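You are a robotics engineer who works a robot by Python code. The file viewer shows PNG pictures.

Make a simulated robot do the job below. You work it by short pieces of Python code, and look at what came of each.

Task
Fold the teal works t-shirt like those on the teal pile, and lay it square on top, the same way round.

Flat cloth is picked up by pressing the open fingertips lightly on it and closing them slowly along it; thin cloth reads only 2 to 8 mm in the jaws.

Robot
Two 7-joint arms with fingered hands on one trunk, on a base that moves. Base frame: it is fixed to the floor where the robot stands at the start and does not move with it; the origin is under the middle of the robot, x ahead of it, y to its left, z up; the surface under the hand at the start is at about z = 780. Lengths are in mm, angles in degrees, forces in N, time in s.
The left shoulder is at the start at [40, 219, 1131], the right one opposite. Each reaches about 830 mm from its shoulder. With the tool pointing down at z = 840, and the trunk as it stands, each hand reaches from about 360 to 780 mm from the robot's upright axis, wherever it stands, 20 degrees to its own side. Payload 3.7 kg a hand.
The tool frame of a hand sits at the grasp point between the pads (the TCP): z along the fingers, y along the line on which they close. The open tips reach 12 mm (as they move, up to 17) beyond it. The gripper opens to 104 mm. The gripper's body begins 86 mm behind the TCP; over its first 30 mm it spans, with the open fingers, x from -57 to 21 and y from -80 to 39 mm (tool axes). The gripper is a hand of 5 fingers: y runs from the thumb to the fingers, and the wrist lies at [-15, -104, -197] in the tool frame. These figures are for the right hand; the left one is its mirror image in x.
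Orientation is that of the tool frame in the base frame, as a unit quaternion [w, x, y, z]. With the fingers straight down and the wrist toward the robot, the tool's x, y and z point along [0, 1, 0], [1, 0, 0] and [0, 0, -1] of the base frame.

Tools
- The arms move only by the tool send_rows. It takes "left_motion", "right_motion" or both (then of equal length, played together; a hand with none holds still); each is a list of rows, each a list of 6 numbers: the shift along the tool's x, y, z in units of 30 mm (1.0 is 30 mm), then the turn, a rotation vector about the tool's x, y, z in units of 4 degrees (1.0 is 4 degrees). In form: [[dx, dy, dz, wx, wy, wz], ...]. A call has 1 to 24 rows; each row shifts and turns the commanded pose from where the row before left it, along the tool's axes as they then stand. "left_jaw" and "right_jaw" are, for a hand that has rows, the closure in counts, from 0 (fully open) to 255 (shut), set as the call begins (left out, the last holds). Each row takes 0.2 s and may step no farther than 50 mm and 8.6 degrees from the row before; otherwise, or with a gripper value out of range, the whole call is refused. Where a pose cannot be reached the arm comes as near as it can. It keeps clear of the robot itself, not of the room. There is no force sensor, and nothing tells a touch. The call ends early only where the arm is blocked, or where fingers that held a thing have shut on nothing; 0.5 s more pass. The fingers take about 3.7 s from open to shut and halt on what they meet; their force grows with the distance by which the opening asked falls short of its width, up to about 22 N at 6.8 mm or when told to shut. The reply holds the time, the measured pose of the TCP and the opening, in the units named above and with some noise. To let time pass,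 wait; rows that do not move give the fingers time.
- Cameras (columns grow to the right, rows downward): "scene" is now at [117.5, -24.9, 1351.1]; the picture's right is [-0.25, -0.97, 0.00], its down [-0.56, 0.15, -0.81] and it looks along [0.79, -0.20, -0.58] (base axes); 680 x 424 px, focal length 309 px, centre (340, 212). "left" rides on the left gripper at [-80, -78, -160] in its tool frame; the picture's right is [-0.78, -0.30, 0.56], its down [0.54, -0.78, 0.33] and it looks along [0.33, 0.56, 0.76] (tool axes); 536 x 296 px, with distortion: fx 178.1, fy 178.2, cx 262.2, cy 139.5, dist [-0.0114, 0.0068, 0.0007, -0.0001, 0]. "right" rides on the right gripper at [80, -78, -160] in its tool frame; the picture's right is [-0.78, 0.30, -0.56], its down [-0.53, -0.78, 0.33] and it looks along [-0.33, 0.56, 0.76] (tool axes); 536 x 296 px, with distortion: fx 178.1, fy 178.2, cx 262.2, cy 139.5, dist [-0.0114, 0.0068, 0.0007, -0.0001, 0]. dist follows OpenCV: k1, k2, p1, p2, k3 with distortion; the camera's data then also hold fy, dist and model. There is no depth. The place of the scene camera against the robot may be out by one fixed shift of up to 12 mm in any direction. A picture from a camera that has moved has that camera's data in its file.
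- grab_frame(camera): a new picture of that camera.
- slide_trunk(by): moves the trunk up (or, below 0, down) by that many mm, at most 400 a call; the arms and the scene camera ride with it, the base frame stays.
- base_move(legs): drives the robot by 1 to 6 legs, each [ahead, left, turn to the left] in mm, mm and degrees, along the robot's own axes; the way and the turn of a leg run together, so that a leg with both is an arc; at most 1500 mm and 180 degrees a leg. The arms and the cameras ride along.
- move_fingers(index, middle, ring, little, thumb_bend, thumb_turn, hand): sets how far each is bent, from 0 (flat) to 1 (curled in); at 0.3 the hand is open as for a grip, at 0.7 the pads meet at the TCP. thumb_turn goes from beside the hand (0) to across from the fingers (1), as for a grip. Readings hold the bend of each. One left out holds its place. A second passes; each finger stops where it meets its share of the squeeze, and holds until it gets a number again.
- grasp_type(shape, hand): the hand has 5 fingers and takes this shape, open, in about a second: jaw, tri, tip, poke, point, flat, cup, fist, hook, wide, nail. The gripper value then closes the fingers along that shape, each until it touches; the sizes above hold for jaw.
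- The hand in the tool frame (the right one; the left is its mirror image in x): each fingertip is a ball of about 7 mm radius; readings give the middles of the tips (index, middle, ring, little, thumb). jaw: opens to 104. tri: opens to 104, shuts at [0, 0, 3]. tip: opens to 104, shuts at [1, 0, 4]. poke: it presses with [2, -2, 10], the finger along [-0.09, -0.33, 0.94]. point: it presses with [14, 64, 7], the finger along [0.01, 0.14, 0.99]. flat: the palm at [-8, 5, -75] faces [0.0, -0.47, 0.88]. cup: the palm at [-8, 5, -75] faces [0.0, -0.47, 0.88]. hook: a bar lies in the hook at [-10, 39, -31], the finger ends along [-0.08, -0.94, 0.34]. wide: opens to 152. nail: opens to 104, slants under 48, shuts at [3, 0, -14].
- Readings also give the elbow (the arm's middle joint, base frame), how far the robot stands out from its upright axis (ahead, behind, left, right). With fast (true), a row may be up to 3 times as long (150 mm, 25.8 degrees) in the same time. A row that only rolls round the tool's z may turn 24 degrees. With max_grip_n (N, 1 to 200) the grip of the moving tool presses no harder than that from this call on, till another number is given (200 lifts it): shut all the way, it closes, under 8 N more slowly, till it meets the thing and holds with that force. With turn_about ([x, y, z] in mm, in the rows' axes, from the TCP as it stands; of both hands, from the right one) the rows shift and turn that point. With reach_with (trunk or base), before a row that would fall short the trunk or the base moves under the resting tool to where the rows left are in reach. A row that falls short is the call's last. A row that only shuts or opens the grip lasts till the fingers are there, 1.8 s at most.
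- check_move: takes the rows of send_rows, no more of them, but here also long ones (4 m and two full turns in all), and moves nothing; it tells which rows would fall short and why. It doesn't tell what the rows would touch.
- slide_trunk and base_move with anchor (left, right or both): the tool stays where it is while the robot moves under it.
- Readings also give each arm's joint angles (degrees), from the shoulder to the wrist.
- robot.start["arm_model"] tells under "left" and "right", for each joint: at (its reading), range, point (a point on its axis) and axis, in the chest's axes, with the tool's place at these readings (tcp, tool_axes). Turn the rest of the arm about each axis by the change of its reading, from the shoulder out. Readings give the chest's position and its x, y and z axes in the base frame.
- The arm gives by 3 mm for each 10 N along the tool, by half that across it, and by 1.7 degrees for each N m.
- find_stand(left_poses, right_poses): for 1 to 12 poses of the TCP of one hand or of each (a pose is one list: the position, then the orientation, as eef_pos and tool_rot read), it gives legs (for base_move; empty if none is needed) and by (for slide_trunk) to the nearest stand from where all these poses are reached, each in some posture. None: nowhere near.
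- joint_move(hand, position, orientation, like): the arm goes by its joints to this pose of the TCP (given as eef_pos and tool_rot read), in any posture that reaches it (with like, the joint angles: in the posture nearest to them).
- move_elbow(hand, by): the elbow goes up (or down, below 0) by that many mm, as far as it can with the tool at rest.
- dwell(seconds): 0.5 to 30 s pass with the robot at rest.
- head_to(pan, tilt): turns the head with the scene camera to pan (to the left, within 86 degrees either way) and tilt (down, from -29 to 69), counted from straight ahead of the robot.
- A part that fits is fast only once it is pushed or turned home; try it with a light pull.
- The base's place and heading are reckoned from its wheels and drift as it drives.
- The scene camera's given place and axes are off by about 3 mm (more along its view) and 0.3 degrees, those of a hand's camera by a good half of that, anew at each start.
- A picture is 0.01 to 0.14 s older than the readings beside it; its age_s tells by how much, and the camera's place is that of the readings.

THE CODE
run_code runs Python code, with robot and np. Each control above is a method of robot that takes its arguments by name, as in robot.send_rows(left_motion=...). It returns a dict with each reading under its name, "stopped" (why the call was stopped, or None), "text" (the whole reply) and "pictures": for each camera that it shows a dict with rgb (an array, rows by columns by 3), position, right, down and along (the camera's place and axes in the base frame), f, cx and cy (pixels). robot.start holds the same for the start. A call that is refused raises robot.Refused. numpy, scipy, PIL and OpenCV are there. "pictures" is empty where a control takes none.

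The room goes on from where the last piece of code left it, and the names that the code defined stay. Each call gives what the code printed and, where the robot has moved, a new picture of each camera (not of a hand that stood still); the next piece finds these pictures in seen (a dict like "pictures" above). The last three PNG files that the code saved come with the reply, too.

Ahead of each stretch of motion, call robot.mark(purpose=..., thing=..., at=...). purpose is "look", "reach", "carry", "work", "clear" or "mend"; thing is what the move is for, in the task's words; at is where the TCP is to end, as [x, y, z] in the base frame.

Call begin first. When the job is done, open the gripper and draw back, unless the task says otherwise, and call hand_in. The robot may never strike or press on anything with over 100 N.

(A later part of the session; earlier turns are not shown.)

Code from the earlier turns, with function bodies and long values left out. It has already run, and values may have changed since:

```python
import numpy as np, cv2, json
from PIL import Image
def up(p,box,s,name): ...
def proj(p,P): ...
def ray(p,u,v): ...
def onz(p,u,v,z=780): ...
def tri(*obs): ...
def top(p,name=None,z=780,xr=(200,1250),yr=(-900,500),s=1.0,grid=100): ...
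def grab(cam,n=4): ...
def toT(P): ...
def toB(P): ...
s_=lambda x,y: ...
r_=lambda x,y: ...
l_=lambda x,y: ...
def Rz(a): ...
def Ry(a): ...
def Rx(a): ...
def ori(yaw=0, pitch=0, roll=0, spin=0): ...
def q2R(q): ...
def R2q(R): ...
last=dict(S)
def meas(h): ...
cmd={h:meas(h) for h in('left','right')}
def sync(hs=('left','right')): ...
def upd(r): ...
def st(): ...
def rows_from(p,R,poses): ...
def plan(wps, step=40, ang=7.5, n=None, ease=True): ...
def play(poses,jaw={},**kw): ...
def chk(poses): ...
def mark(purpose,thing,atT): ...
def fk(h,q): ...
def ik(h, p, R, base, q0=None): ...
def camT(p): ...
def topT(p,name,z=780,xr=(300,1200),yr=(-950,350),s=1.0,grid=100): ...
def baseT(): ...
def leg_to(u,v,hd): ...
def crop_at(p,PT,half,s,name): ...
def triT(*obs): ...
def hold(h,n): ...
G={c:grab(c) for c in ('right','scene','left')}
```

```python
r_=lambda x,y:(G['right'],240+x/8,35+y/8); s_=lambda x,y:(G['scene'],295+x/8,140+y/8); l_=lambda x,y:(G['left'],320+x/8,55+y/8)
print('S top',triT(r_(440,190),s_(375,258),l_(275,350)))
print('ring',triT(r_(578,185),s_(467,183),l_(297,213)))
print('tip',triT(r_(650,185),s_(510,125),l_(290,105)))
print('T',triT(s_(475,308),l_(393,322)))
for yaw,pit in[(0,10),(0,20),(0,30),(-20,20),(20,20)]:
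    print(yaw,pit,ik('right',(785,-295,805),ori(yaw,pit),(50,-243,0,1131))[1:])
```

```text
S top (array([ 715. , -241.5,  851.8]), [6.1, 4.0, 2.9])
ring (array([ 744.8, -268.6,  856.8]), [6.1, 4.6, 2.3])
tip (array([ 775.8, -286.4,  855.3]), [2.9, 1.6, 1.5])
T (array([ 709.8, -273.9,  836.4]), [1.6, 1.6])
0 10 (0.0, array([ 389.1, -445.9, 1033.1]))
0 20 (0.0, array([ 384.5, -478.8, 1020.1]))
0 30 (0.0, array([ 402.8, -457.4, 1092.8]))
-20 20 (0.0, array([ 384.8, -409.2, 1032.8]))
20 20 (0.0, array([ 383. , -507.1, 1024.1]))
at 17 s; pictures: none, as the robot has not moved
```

```python
mark('reach','teal works t-shirt',(765,-284,815))
ps=plan({'right':[((545,-255,900),ori(0,3)),((700,-280,925),ori(0,8)),((763,-284,885),ori(0,8)),((765,-284,815),ori(0,8))]},step=26)
print(len(ps['right']))
play(ps,jaw={'right':55}); st()
G={c:grab(c) for c in ('right','scene','left')}
crop_at(G['right'],(765,-284,815),70,7,'a.png')
crop_at(G['left'],(765,-284,815),60,8,'c.png')
```

```text
16
left T [ 567.   -88.8 1065.8] cmd-meas [ 0.3 -1.3  0.2] ang 0.2 gap 103.5 elbow [ 346.4  164.9 1136.8] q [ 90.  39. -63. 107.  63. -98.  58.]
right T [ 765.1 -283.2  817. ] cmd-meas [-0.1 -0.8 -2. ] ang 0.4 gap 81.2 elbow [ 393.  -466.9 1037.1] q [  72.    5.  -79.   44. -144.   52. -127.]
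base T [  49.6 -242.7] hd 0.0 chest z 1129.8 t 20.3 stopped None
a.png (188, 104, 328, 244) 7
c.png (299, 22, 419, 142) 8
at 20 s; pictures: scene, right, a.png, c.png
```

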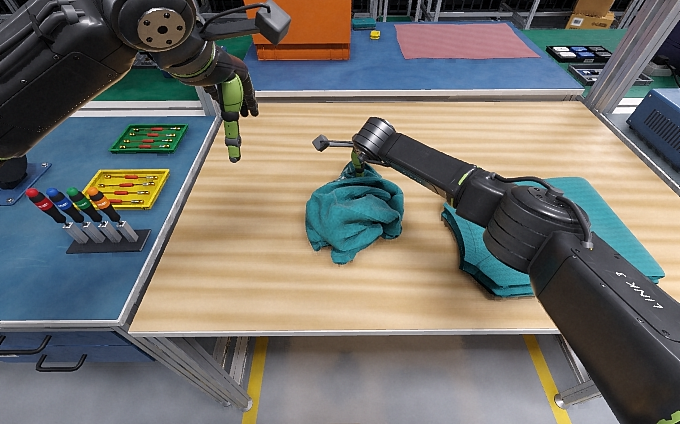

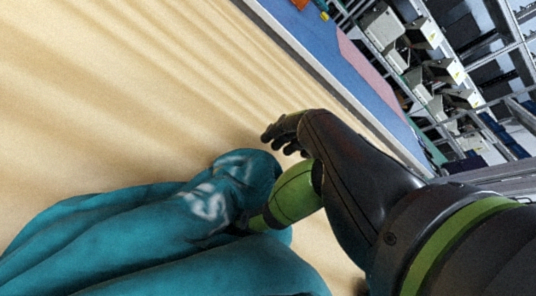

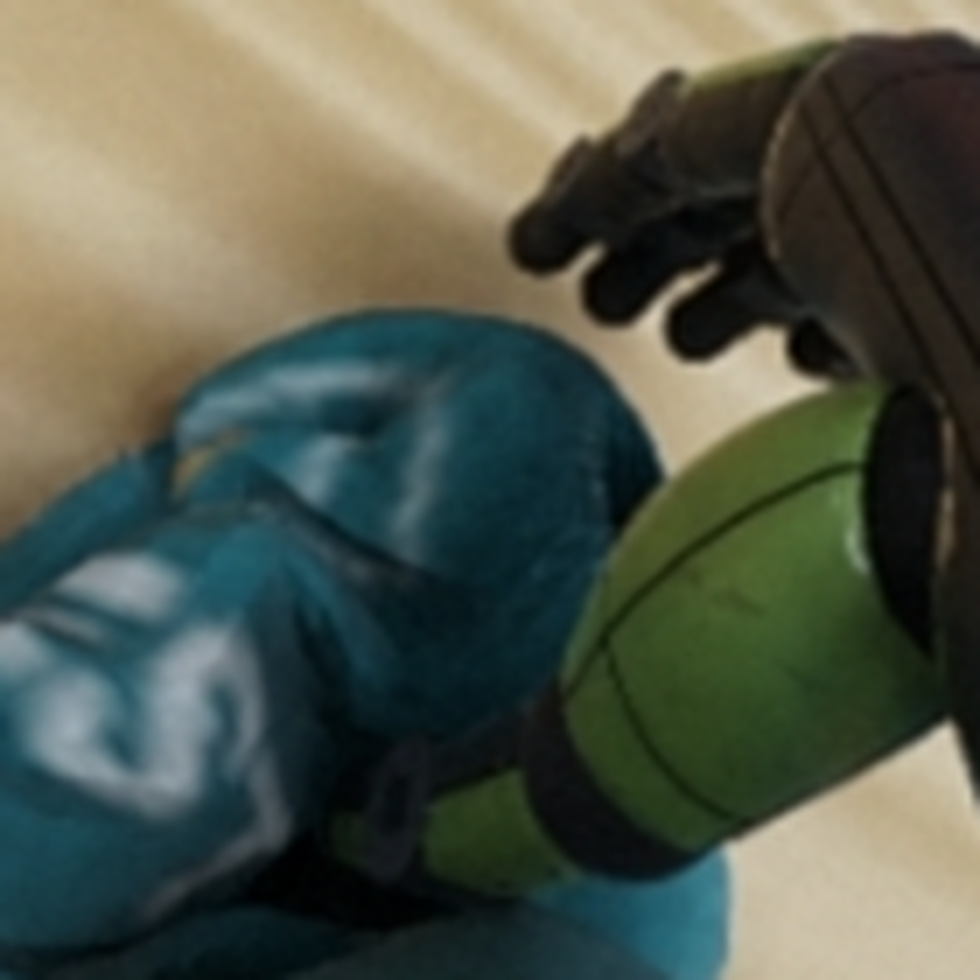

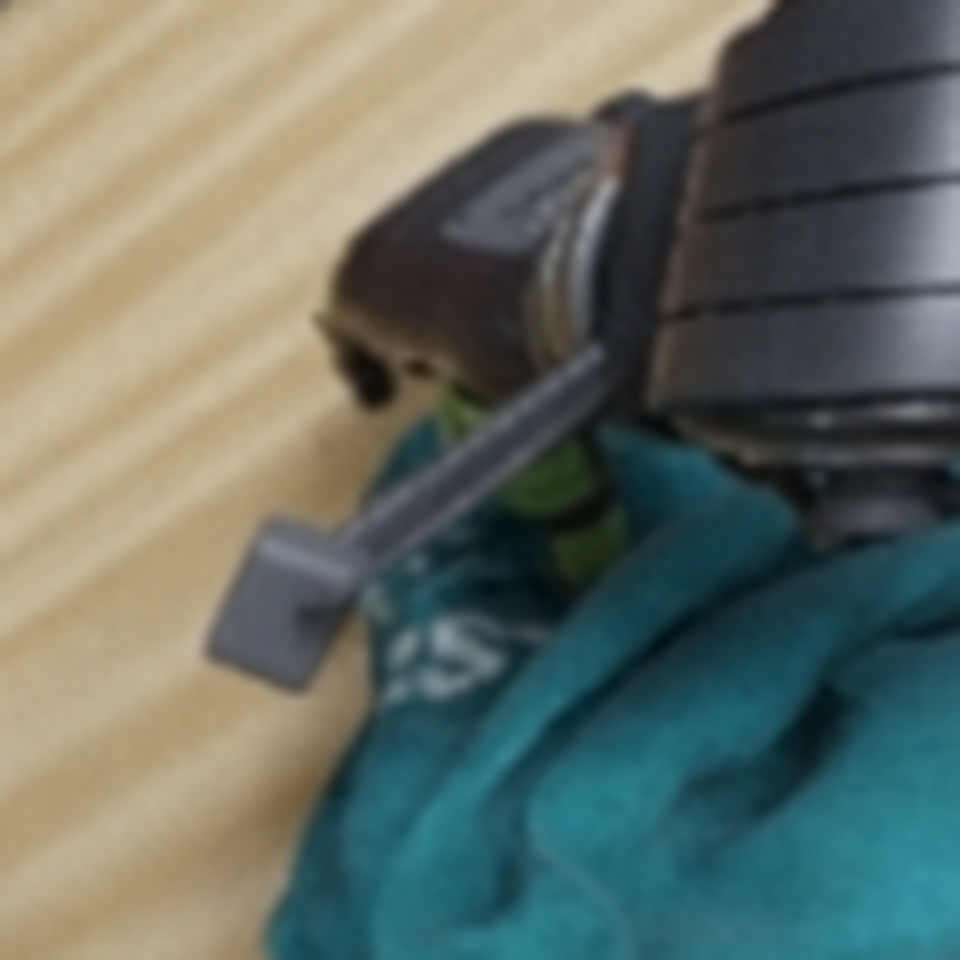

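```python
mark('reach','teal works t-shirt',(755,-284,806))
play(plan({'right':[((755,-284,806),None)]},n=8,ease=False)|{},jaw={'right':255})
play({'right':hold('right',7)}); st(); print(last['right_fingertips'])
G={c:grab(c) for c in ('right',)}
crop_at(G['right'],(755,-284,810),70,7,'a.png')
```

```text
left T [ 567.   -89.  1065.8] cmd-meas [ 0.3 -1.1  0.2] ang 0.2 gap 103.5 elbow [ 346.4  164.9 1138. ] q [ 89.  39. -63. 107.  63. -98.  58.]
right T [ 753.8 -283.9  808.3] cmd-meas [ 1.2 -0.1 -2.3] ang 0.3 gap 0.0 elbow [ 391.4 -478.8 1034.9] q [  72.    7.  -82.   49. -145.   52. -123.]
base T [  49.6 -242.7] hd 0.0 chest z 1131.2 t 24.3 stopped None
[[9.2, 3.8, 4.7], [-9.6, 3.6, 4.5], [-27.4, 0.9, 1.0], [-42.4, 2.1, -11.5], [1.3, -14.9, 3.6]]
a.png (190, 102, 330, 242) 7
at 25 s; pictures: scene, right, a.png
```

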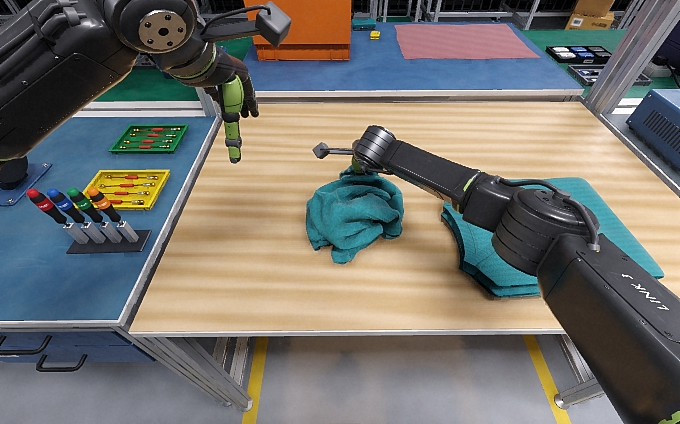

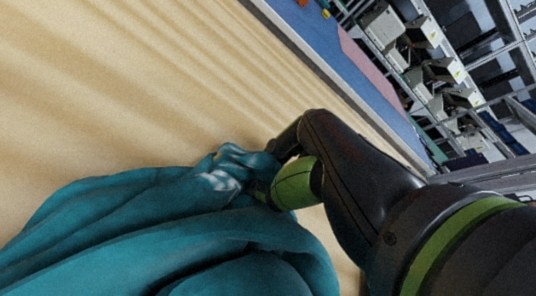

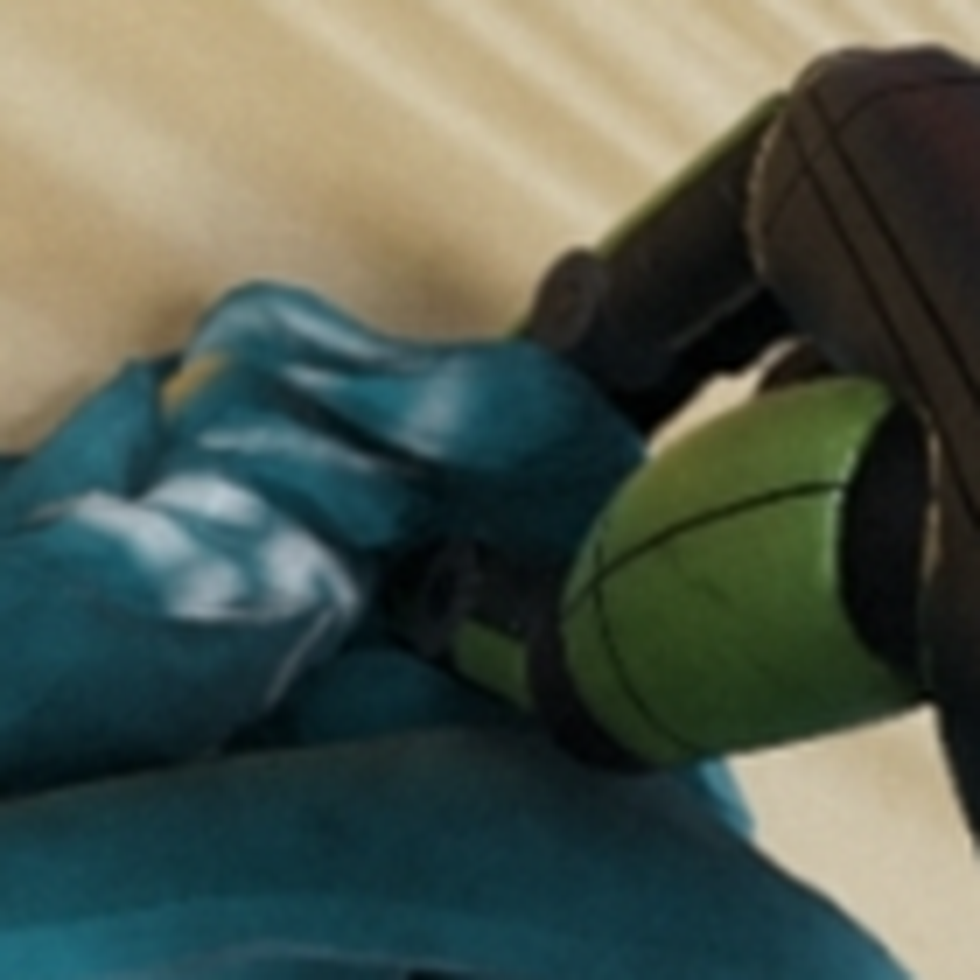

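```python
mark('work','teal works t-shirt',(640,-290,1450))
ps=plan({'right':[((735,-286,900),ori(0,12)),((680,-290,1150),ori(10,35)),((640,-290,1450),ori(20,62))]},step=36)
print(len(ps['right']),chk(ps)[:300])
play(ps); upd(robot.head_to(pan=-3,tilt=24)); st(); print(last['right_fingertips'])
G={c:grab(c) for c in ('right','scene','left')}
up(G['scene'],(220,0,480,424),2.6,'a.png')
```

```text
20 every row is in reach
right fingertips at the last pose, as now bent (base frame): [[694.0, -86.0, 1452.0], [706.0, -102.0, 1452.0], [712.0, -116.0, 1452.0], [712.0, -135.0, 1459.0], [691.0, -96.0, 1436.0]]
left T [ 567.2  -89.5 1065.7] cmd-meas [ 0.1 -0.7  0.3] ang 0.0 gap 103.5 elbow [ 346.6  164.8 1137.1] q [ 89.  39. -63. 107.  63. -98.  58.]
right T [ 638.4 -289.5 1451.4] cmd-meas [ 1.6 -0.5 -1.4] ang 0.2 gap 0.0 elbow [ 352.4 -586.  1258.1] q [ 114.   26.  -60.   86. -138.   57. -132.]
base T [  49.6 -242.7] hd 0.0 chest z 1130.2 t 31.1 stopped None
[[6.0, 3.3, 3.8], [-12.7, 3.3, 6.0], [-27.4, 0.9, 1.0], [-42.4, 2.1, -11.5], [1.0, -14.1, 4.2]]
at 31 s; pictures: scene, right, a.png
```

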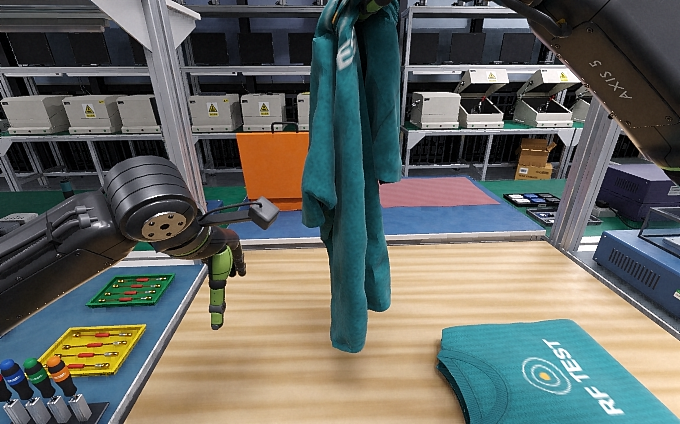

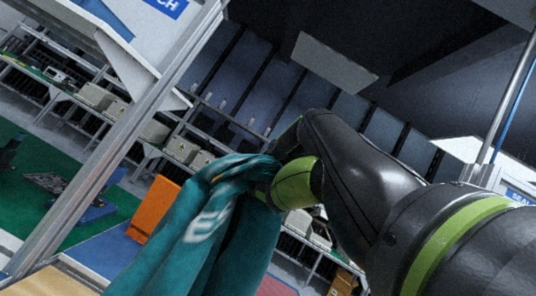

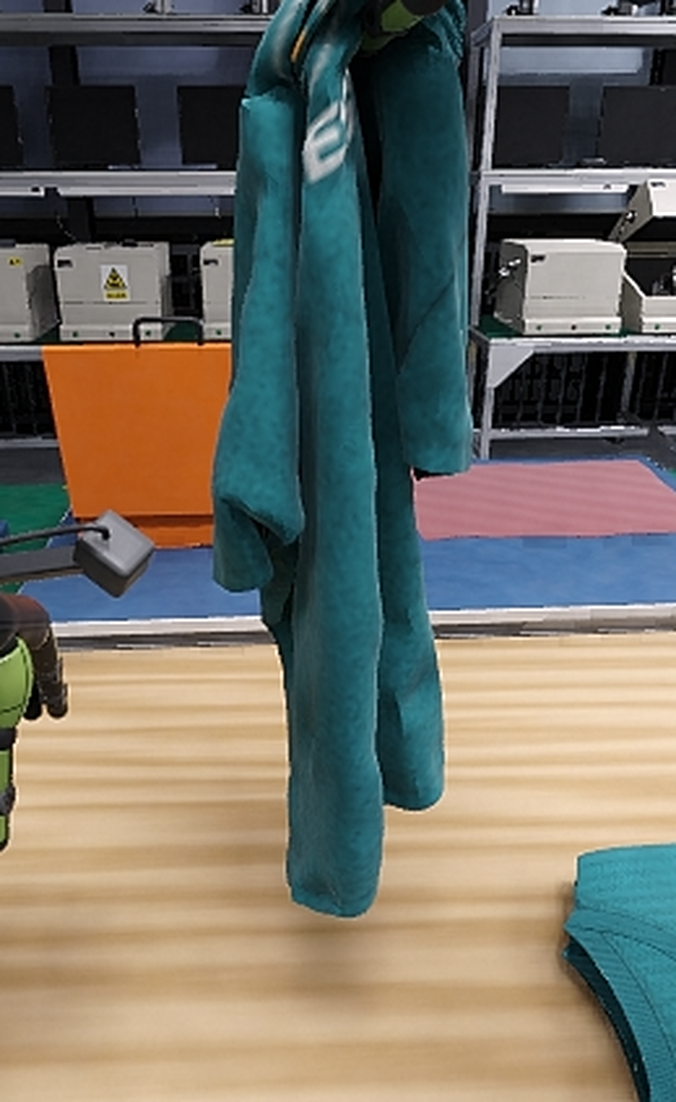

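```python
up(G['scene'],(280,130,420,370),5,'a.png')
up(G['left'],(268,0,536,200),4,'b.png')
up(G['right'],(90,120,330,296),5,'c.png')
```

```text
at 31 s; pictures: a.png, b.png, c.png
```

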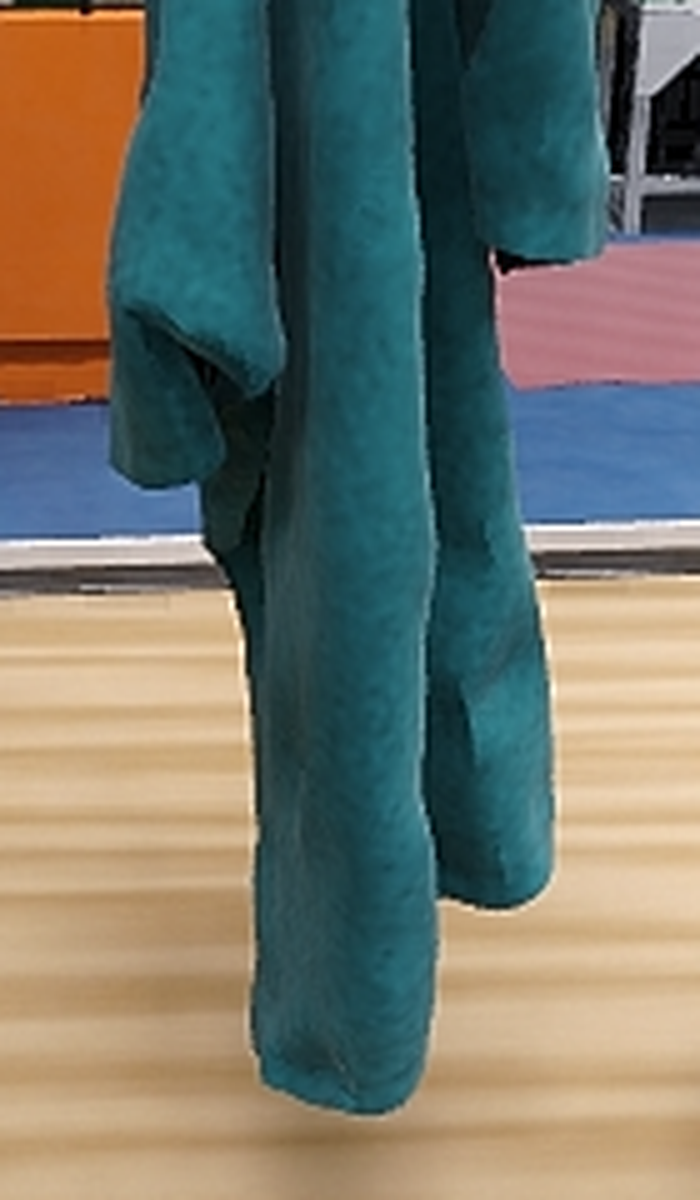

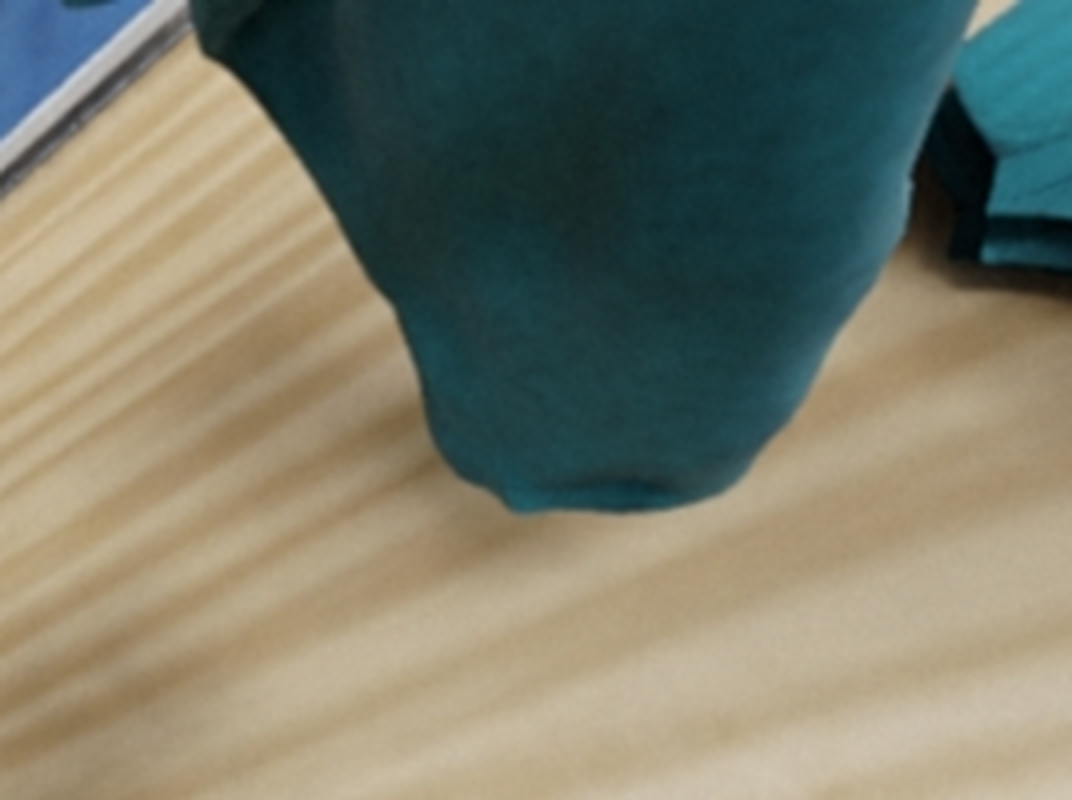

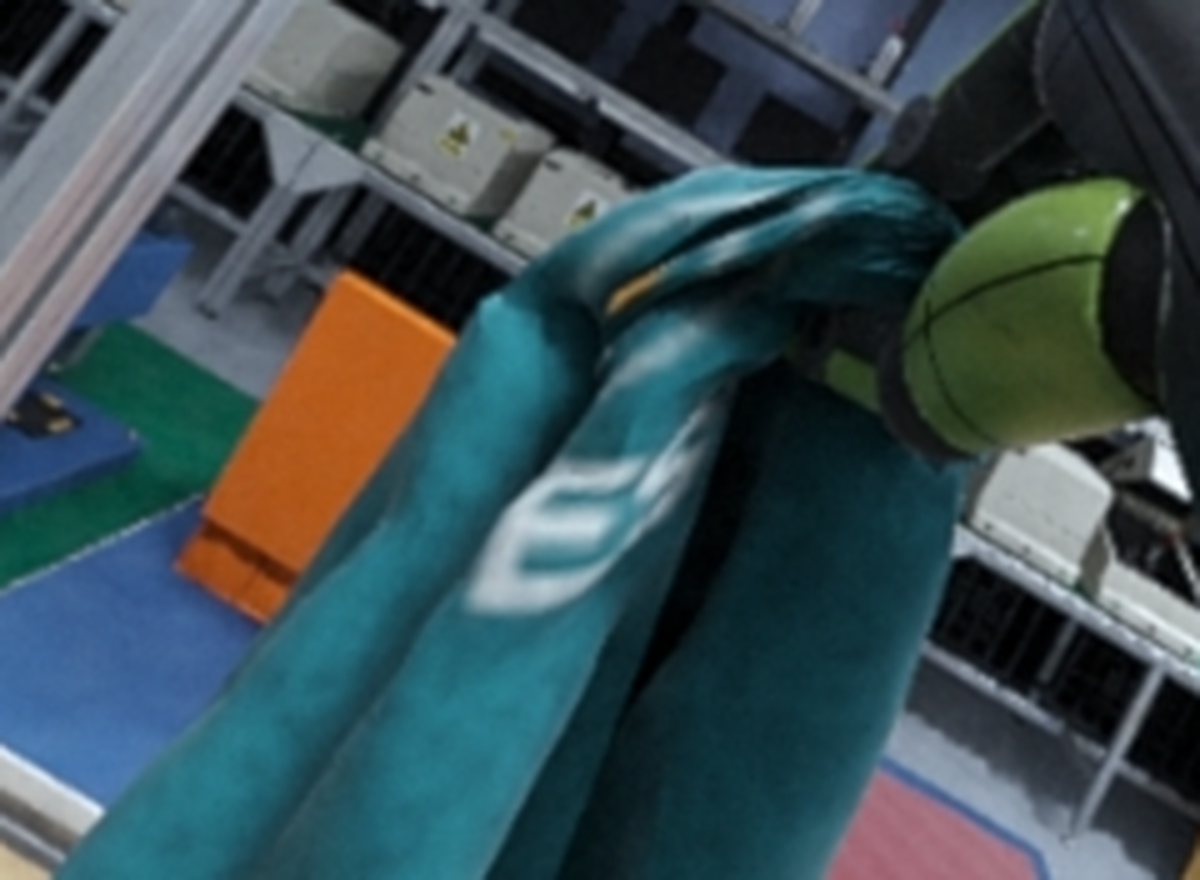

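```python
def view(p,PT,name,half=300,size=900,upv=(0,0,1)):
    # upright virtual pinhole view from the camera's place toward PT; half = half-width in mm at the target
    q=camT(p); PT=np.array(PT,float); a=PT-q['position']; D=np.linalg.norm(a); a/=D
    r=np.cross(a,upv); r/=np.linalg.norm(r); d=np.cross(a,r); f=size/2/(half/D)
    g=np.arange(size)+0.5-size/2; U,V=np.meshgrid(g,g)
    P=q['position']+100*(a+U[...,None]/f*r+V[...,None]/f*d)
    uv=np.nan_to_num(proj(q,P)-0.5,nan=-10).astype(np.float32)
    im=cv2.remap(p['rgb'],uv[...,0],uv[...,1],cv2.INTER_LANCZOS4)
    if name: Image.fromarray(im).save(name)
    return dict(position=q['position'],right=r,down=d,along=a,f=f,cx=size/2,cy=size/2,rgb=im)
def enh(im,name,g=0.7):
    lab=cv2.cvtColor(im,cv2.COLOR_RGB2LAB); lab[...,0]=cv2.createCLAHE(3.0,(4,4)).apply(lab[...,0])
    Image.fromarray(cv2.cvtColor(lab,cv2.COLOR_LAB2RGB)).save(name)
print(triT((G['scene'],280+262/5,130+1080/5),(G['left'],268+515/4,512/4)),triT((G['scene'],280+205/5,130+548/5),(G['left'],268+207/4,55/4)))
print(ik('left',(660,-80,1230),ori(0,0,-75),(50,-243,0,1131)))
mark('reach','teal works t-shirt',(660,-80,1230))
ps=plan({'left':[((660,-80,1230),ori(0,0,-75))]})
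print(chk(ps)[:200]); play(ps,jaw={'left':100}); st()
G={c:grab(c,6) for c in ('scene','left')}
vl=view(G['left'],(660,-260,1230),'a.png',half=220); enh(vl['rgb'],'b.png')
```

```text
(array([ 594.4, -251.1,  910. ]), [3.0, 3.0]) (array([ 712. , -236.1, 1070.5]), [0.0, 0.0])
(array([ 72.7,  38. , -27.7,  77. ,  94.8, -63.8,  53.6]), 0.0, array([ 336.8,  164.6, 1072.9]))
every row is in reach
left fingertips at the last pose, as now bent (base frame): [[711.0, 124.0, 1236.0], [711.0, 128.0, 1220.0], [709.0, 136.0, 1204.0], [700.0, 156.0, 1195.0], [598.0, 93.0, 1231.0]
left T [ 659.2  -80.1 1230.6] cmd-meas [ 0.8  0.1 -0.6] ang 0.2 gap 64.0 elbow [ 335.2  172.2 1080.1] q [ 74.  40. -31.  77.  97. -62.  54.]
right T [ 638.2 -289.  1451.2] cmd-meas [ 1.8 -1.  -1.2] ang 0.2 gap 0.0 elbow [ 352.4 -586.  1258.1] q [ 114.   26.  -60.   86. -138.   57. -132.]
base T [  49.6 -242.7] hd 0.0 chest z 1130.1 t 34.8 stopped None
at 35 s; pictures: scene, left, a.png, b.png
```

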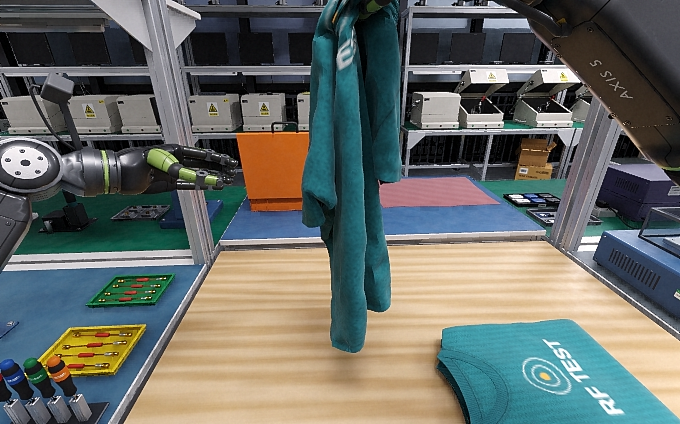

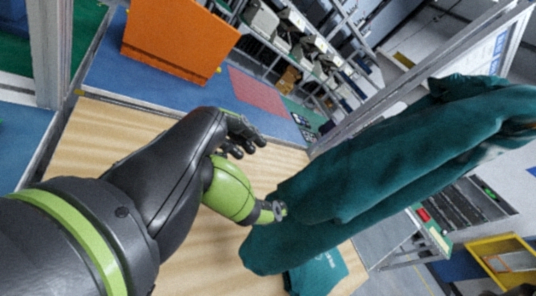

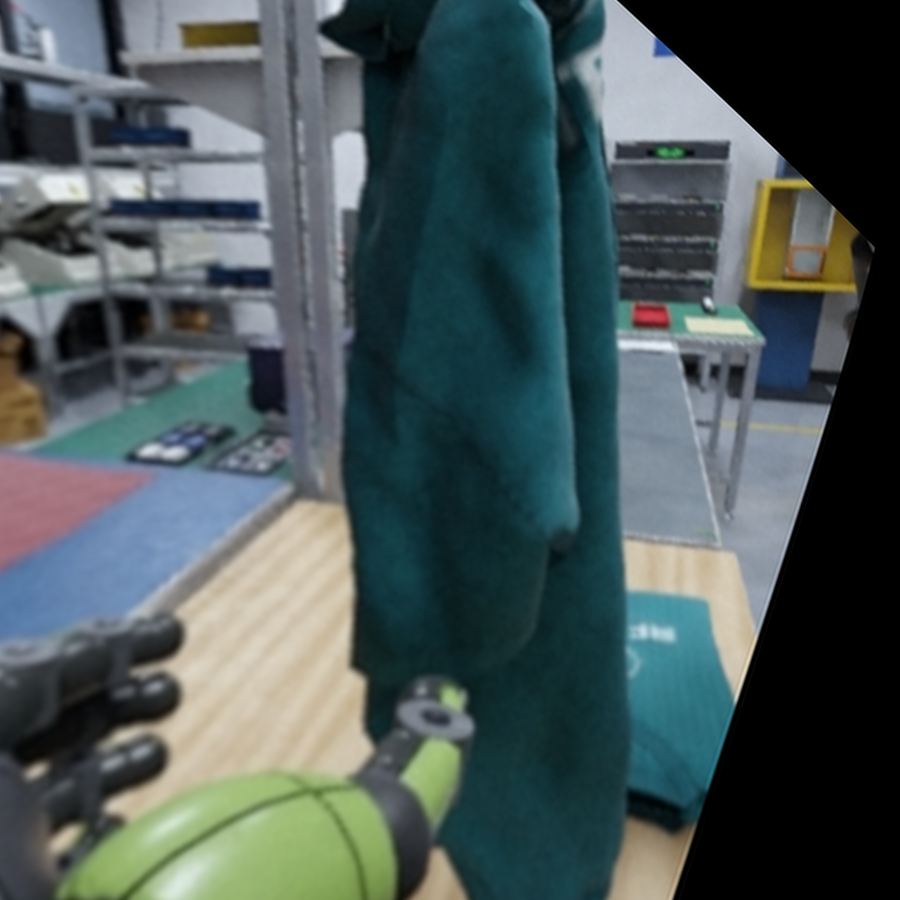

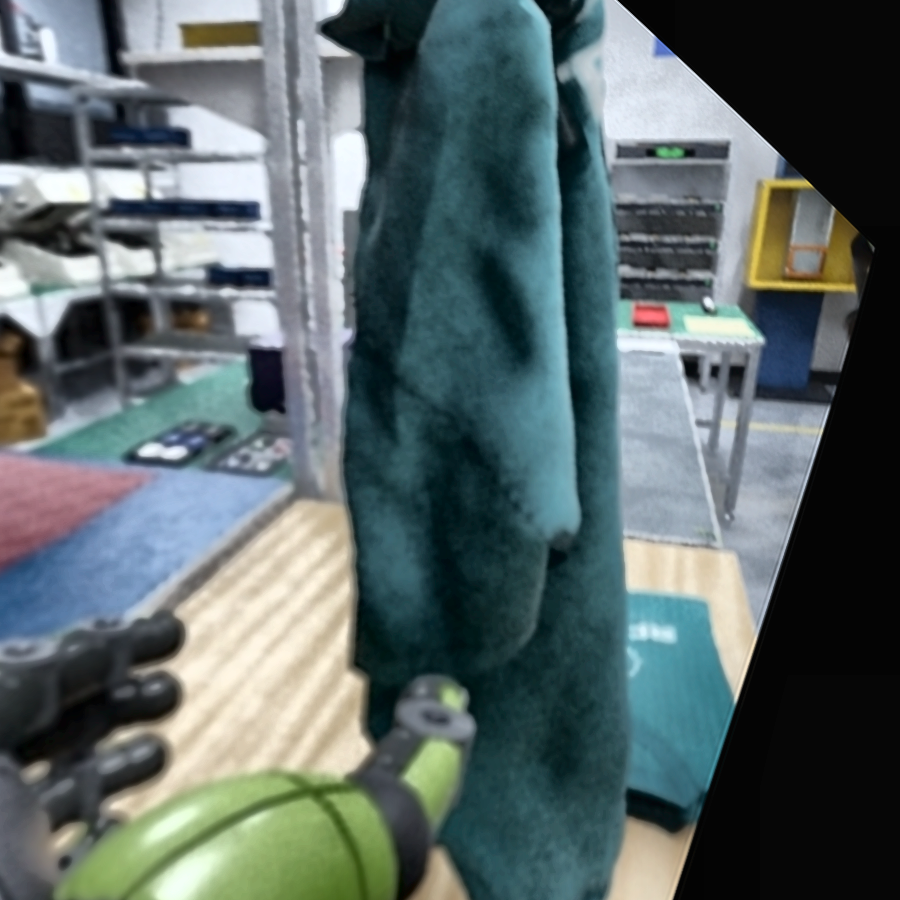

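```python
B=(50,-243,0,1131)
for p,o in [((560,-300,1450),(90,62)),((560,-300,1450),(100,50)),((540,-300,1450),(100,62)),((560,-300,1430),(90,45))]:
    print(p,o,ik('right',p,ori(*o),B))
for p,o in [((540,-230,1260),(0,0,-85)),((540,-230,1260),(20,0,-85)),((540,-230,1260),(-20,0,-85))]:
    print(p,o,ik('left',p,ori(*o),B))
ps=plan({'right':[((560,-310,1450),ori(90,58))],'left':[((545,-90,1250),ori(0,0,-82))]},ang=5)
print(len(ps['right']),chk(ps)[:300])
```

```text
(560, -300, 1450) (90, 62) (array([  89.6,   17.7,  -13.6,   83.7,  -90. ,   64.2, -169. ]), 94.9, array([ 391.2, -553.5, 1150. ]))
(560, -300, 1450) (100, 50) (array([  93.8,   10. ,   -4.1,   74.8,  -90. ,   83. , -169. ]), 126.8, array([ 398. , -515.3, 1173.1]))
(540, -300, 1450) (100, 62) (array([  88.3,    7.8,    0.4,   81.1,  -90. ,   77.4, -169. ]), 106.3, array([ 402.1, -504.9, 1142.9]))
(560, -300, 1430) (90, 45) (array([  95.5,   17. ,  -15.3,   78.6,  -90. ,   79.1, -169. ]), 108.1, array([ 388.9, -549.3, 1181.2]))
(540, -230, 1260) (0, 0, -85) (array([ 65.5,  30.8, -28.3, 113.6,  66.8, -57.4,  98.7]), 0.0, array([ 347.3,  130.7, 1033.1]))
(540, -230, 1260) (20, 0, -85) (array([ 68.9,  28.5, -34.5, 125.3,  37.2, -72.9, 124.9]), 0.0, array([ 358.8,  117.7, 1045.4]))
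(540, -230, 1260) (-20, 0, -85) (array([ 70. ,  31.1, -32.3,  96. , 102.5, -55.3,  66.4]), 0.0, array([ 353.8,  131.3, 1053.4]))
16 every row is in reach
left fingertips at the last pose, as now bent (base frame): [[585.0, 76.0, 1256.0], [584.0, 78.0, 1239.0], [584.0, 84.0, 1224.0], [581.0, 98.0, 1211.0], [509.0, 55.0, 1250.0]]
right fingertips at the last pose, as now bent (base frame): [[616.0, -134.0, 1452.0], [634.0, -128.0,
at 35 s; pictures: scene
```

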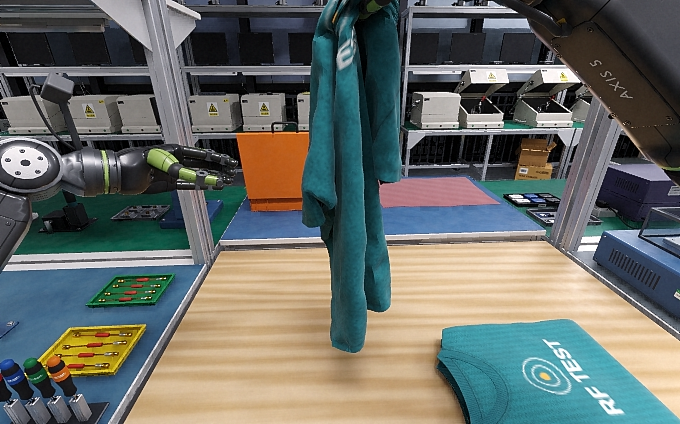

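```python
mark('reach','teal works t-shirt',(545,-90,1250))
play(ps); st()
G={c:grab(c,6) for c in ('scene','left')}
vl=view(G['left'],(560,-270,1270),None,half=220); enh(vl['rgb'],'a.png')
vs=view(G['scene'],(560,-290,1230),None,half=220); enh(vs['rgb'],'b.png')
```

```text
left T [ 544.4  -89.9 1250.4] cmd-meas [ 0.6 -0.1 -0.4] ang 0.3 gap 64.0 elbow [ 269.5  228.4 1057. ] q [ 62.  54. -23. 108.  98. -53.  76.]
right T [ 559.  -309.3 1451.5] cmd-meas [ 1.  -0.7 -1.5] ang 0.2 gap 0.0 elbow [ 309.3 -558.5 1338. ] q [ 136.   21. -128.   36. -140.  -80.  -67.]
base T [  49.6 -242.7] hd 0.0 chest z 1129.8 t 40.0 stopped None
at 41 s; pictures: scene, right, left, a.png, b.png
```

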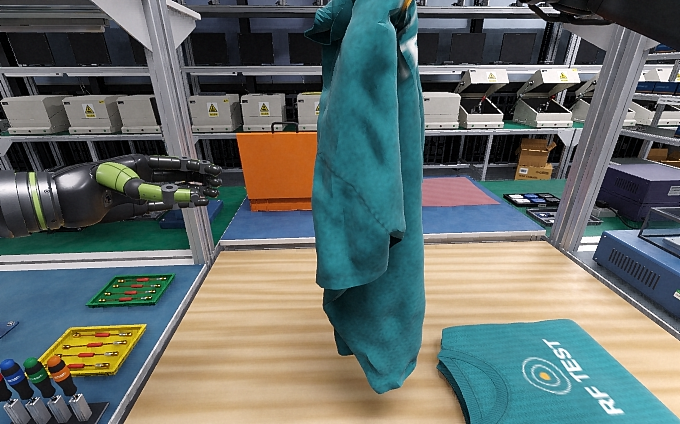

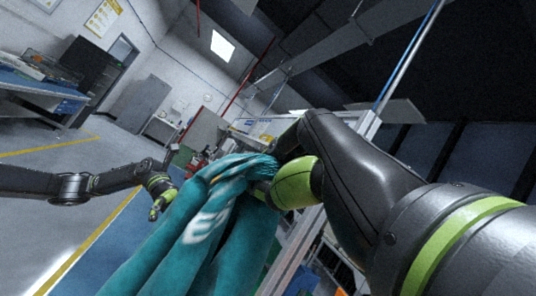

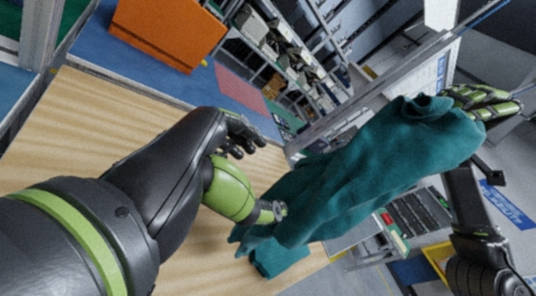

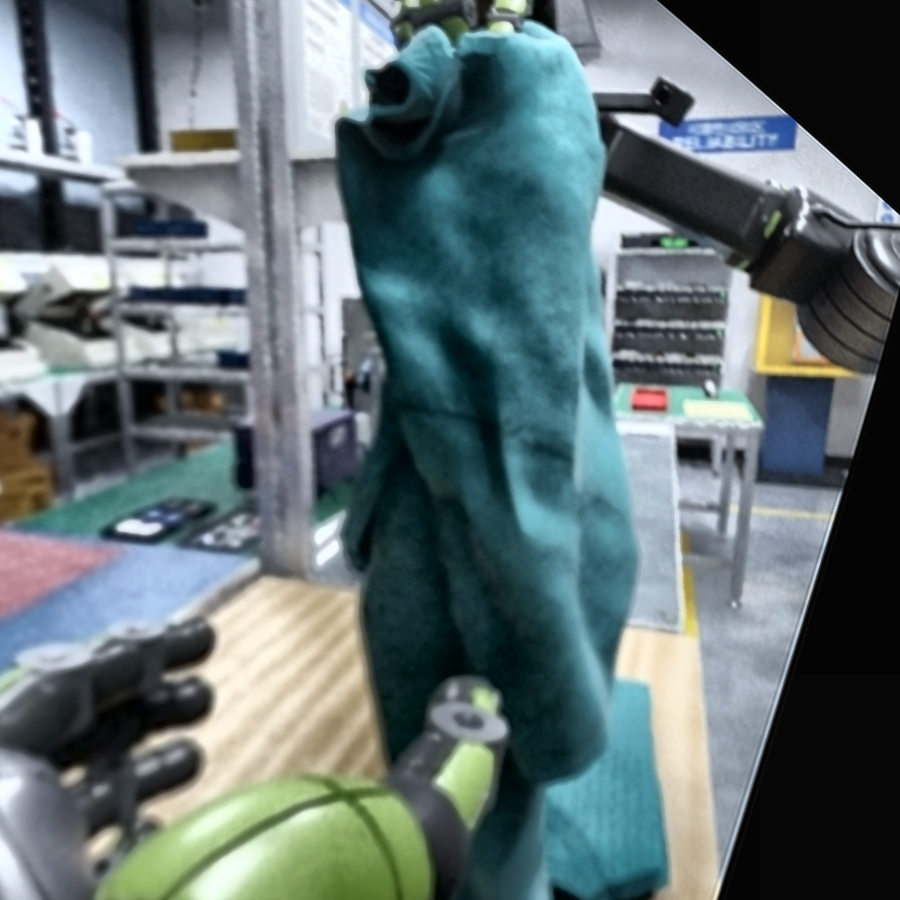

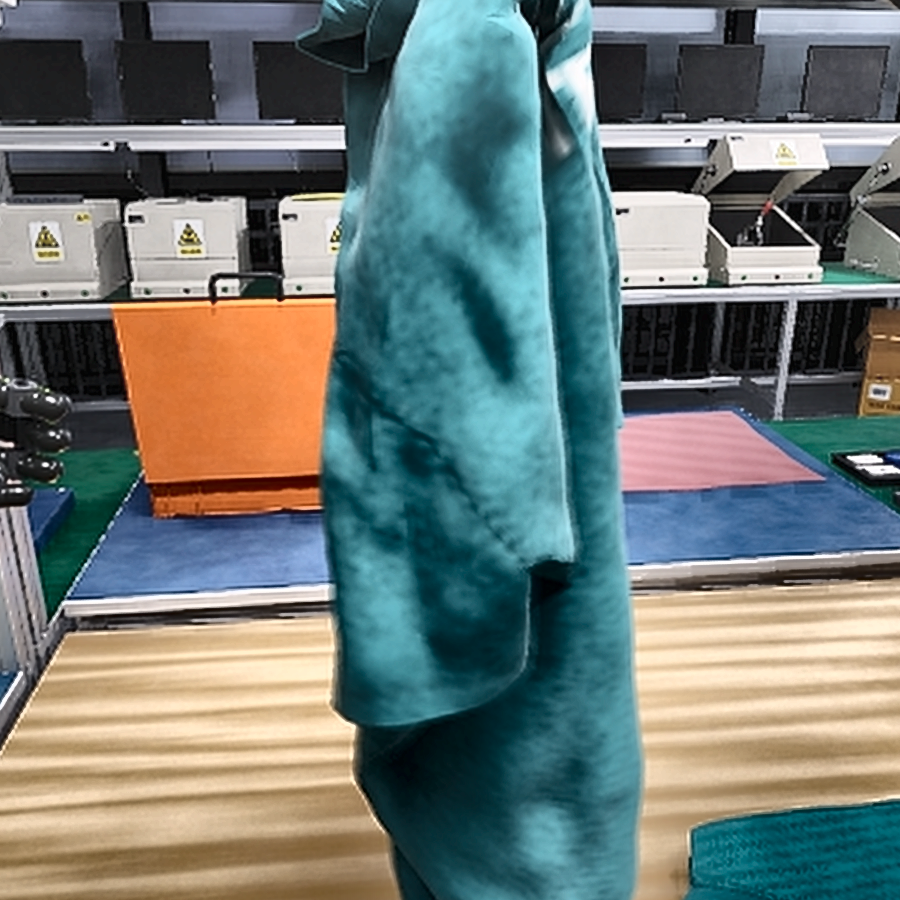

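```python
print('collar',tri((vl,338,122),(vs,298,42)))
print('sleeve end',tri((vl,535,782),(vs,340,712)))
print('sleeve end2',tri((vl,598,765),(vs,385,724)))
def epi(va,x,y,vb,ds=(200,250,300,350,400,450,500)):
    d=ray(va,x,y)
    for t in ds:
        X=va['position']+d*t; print(t,X,proj(vb,X))
print('tip');epi(vl,402,410,vs,range(280,400,15))
print('ridge');epi(vl,500,428,vs,range(280,400,15))
print('seam near');epi(vs,335,350,vl,range(380,480,15))
vl2=view(G['left'],(570,-250,1250),None,half=110); enh(vl2['rgb'],'a.png')
vr=view(G['right'] if 'right' in G else seen['right'],(560,-250,1300),None,half=200); enh(vr['rgb'],'b.png')
```

```text
collar (array([ 593.7, -226.1, 1412.6]), [0.5, 0.5])
sleeve end (array([ 507.5, -232.4, 1121.5]), [0.5, 0.5])
sleeve end2 (array([ 482.2, -250.5, 1127.8]), [3.9, 3.9])
tip
280 [ 560.  -201.9 1301.9] [254.9 307. ]
295 [ 565.  -215.8 1299.2] [287.4 310.3]
310 [ 570.  -229.7 1296.5] [318.8 313.5]
325 [ 575.  -243.6 1293.8] [349.  316.5]
340 [ 580.  -257.4 1291.1] [378.1 319.5]
355 [ 585.  -271.3 1288.4] [406.3 322.4]
370 [ 590.  -285.2 1285.6] [433.5 325.1]
385 [ 595.1 -299.1 1282.9] [459.8 327.8]
ridge
280 [ 522.9 -211.1 1295.1] [269.7 339.5]
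295 [ 525.9 -225.5 1292. ] [305.8 344.4]
310 [ 528.9 -239.8 1288.9] [340.9 349. ]
325 [ 531.9 -254.2 1285.8] [374.8 353.6]
340 [ 535.  -268.6 1282.7] [407.8 358. ]
355 [ 538.  -282.9 1279.6] [439.8 362.3]
370 [ 541.  -297.3 1276.6] [470.9 366.4]
385 [ 544.  -311.6 1273.5] [501.1 370.5]
seam near
380 [ 545.8 -236.9 1284.6] [460.4 436.8]
395 [ 560.5 -236.6 1281.2] [428.2 442.4]
410 [ 575.1 -236.3 1277.8] [396.9 448. ]
425 [ 589.7 -235.9 1274.4] [366.5 453.4]
440 [ 604.3 -235.6 1271. ] [336.9 458.6]
455 [ 618.9 -235.2 1267.6] [308.1 463.7]
470 [ 633.5 -234.9 1264.2] [280.  468.7]
at 41 s; pictures: a.png, b.png
```

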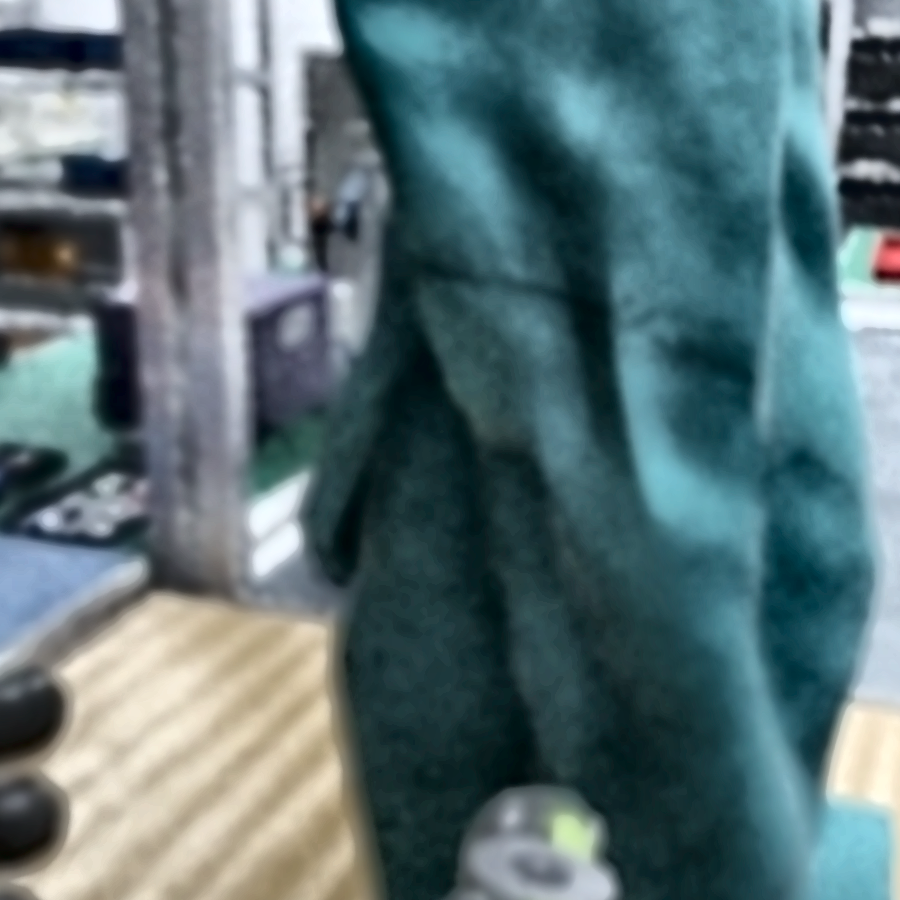

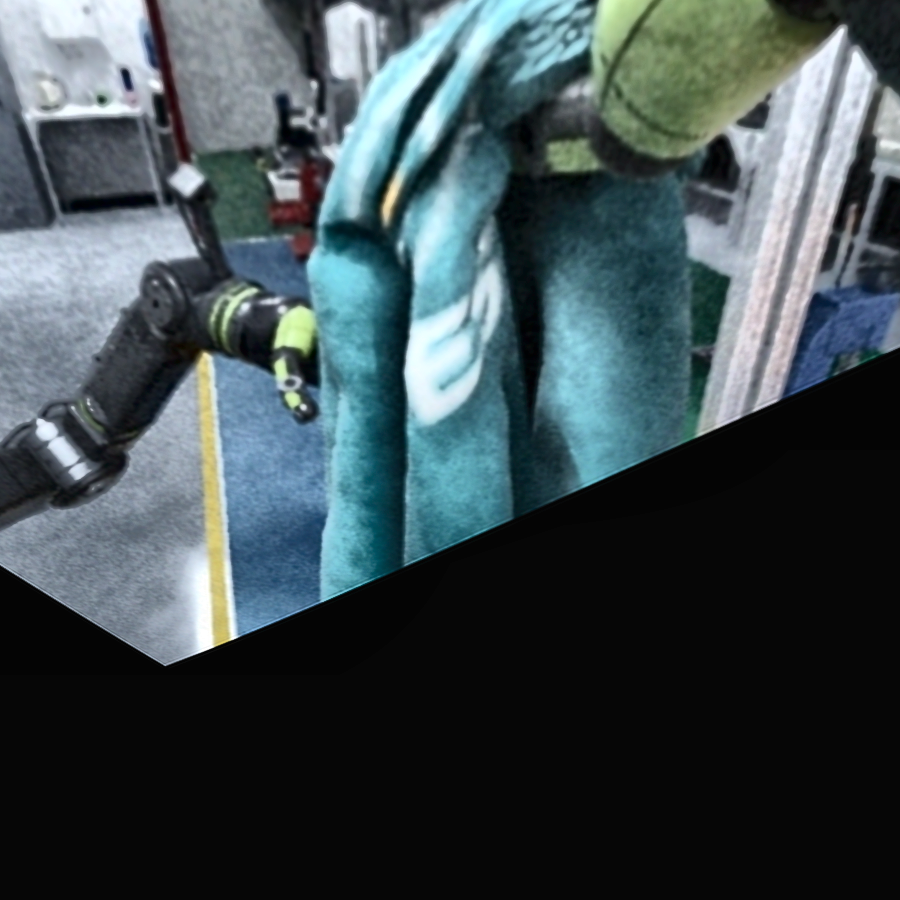

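```python
Rg=ori(-48,0,-88); tg=np.array([550,-243,1290.]); pre=tg-70*Rg[:,2]
print(pre,ik('left',pre,Rg,B),ik('left',tg,Rg,B))
ps=plan({'left':[(pre,Rg)]},step=30); print(chk(ps)[:100])
mark('reach','teal works t-shirt',pre)
play(ps,jaw={'left':85}); st()
G={c:grab(c,6) for c in ('scene','left')}
vl3=view(G['left'],(570,-245,1290),None,half=150); enh(vl3['rgb'],'a.png')
```

```text
[ 602.  -196.2 1292.4] (array([  95.7,    6.5,  -18.6,   19.3,  112.7, -100.8,   22.9]), 0.0, array([ 399.8,    6.2, 1182.4])) (array([ 81. ,  10.8, -24.3,  56.6, 119.2, -85.7,  40.3]), 0.0, array([ 399.7,   27.8, 1101.4]))
every row is in reach
left fingertips at the last pose, as now bent (base frame): [[662.0, -40.0, 13
left T [ 601.8 -195.4 1293.4] cmd-meas [ 0.2 -0.8 -1. ] ang 0.1 gap 70.0 elbow [ 401.1   15.  1180. ] q [ 96.   8. -28.  22. 122. -98.  24.]
right T [ 558.8 -310.3 1451.3] cmd-meas [ 1.2  0.3 -1.3] ang 0.2 gap 0.0 elbow [ 307.9 -560.3 1339. ] q [ 136.   21. -128.   36. -140.  -80.  -67.]
base T [  49.6 -242.7] hd 0.0 chest z 1129.8 t 44.1 stopped None
at 44 s; pictures: scene, left, a.png
```

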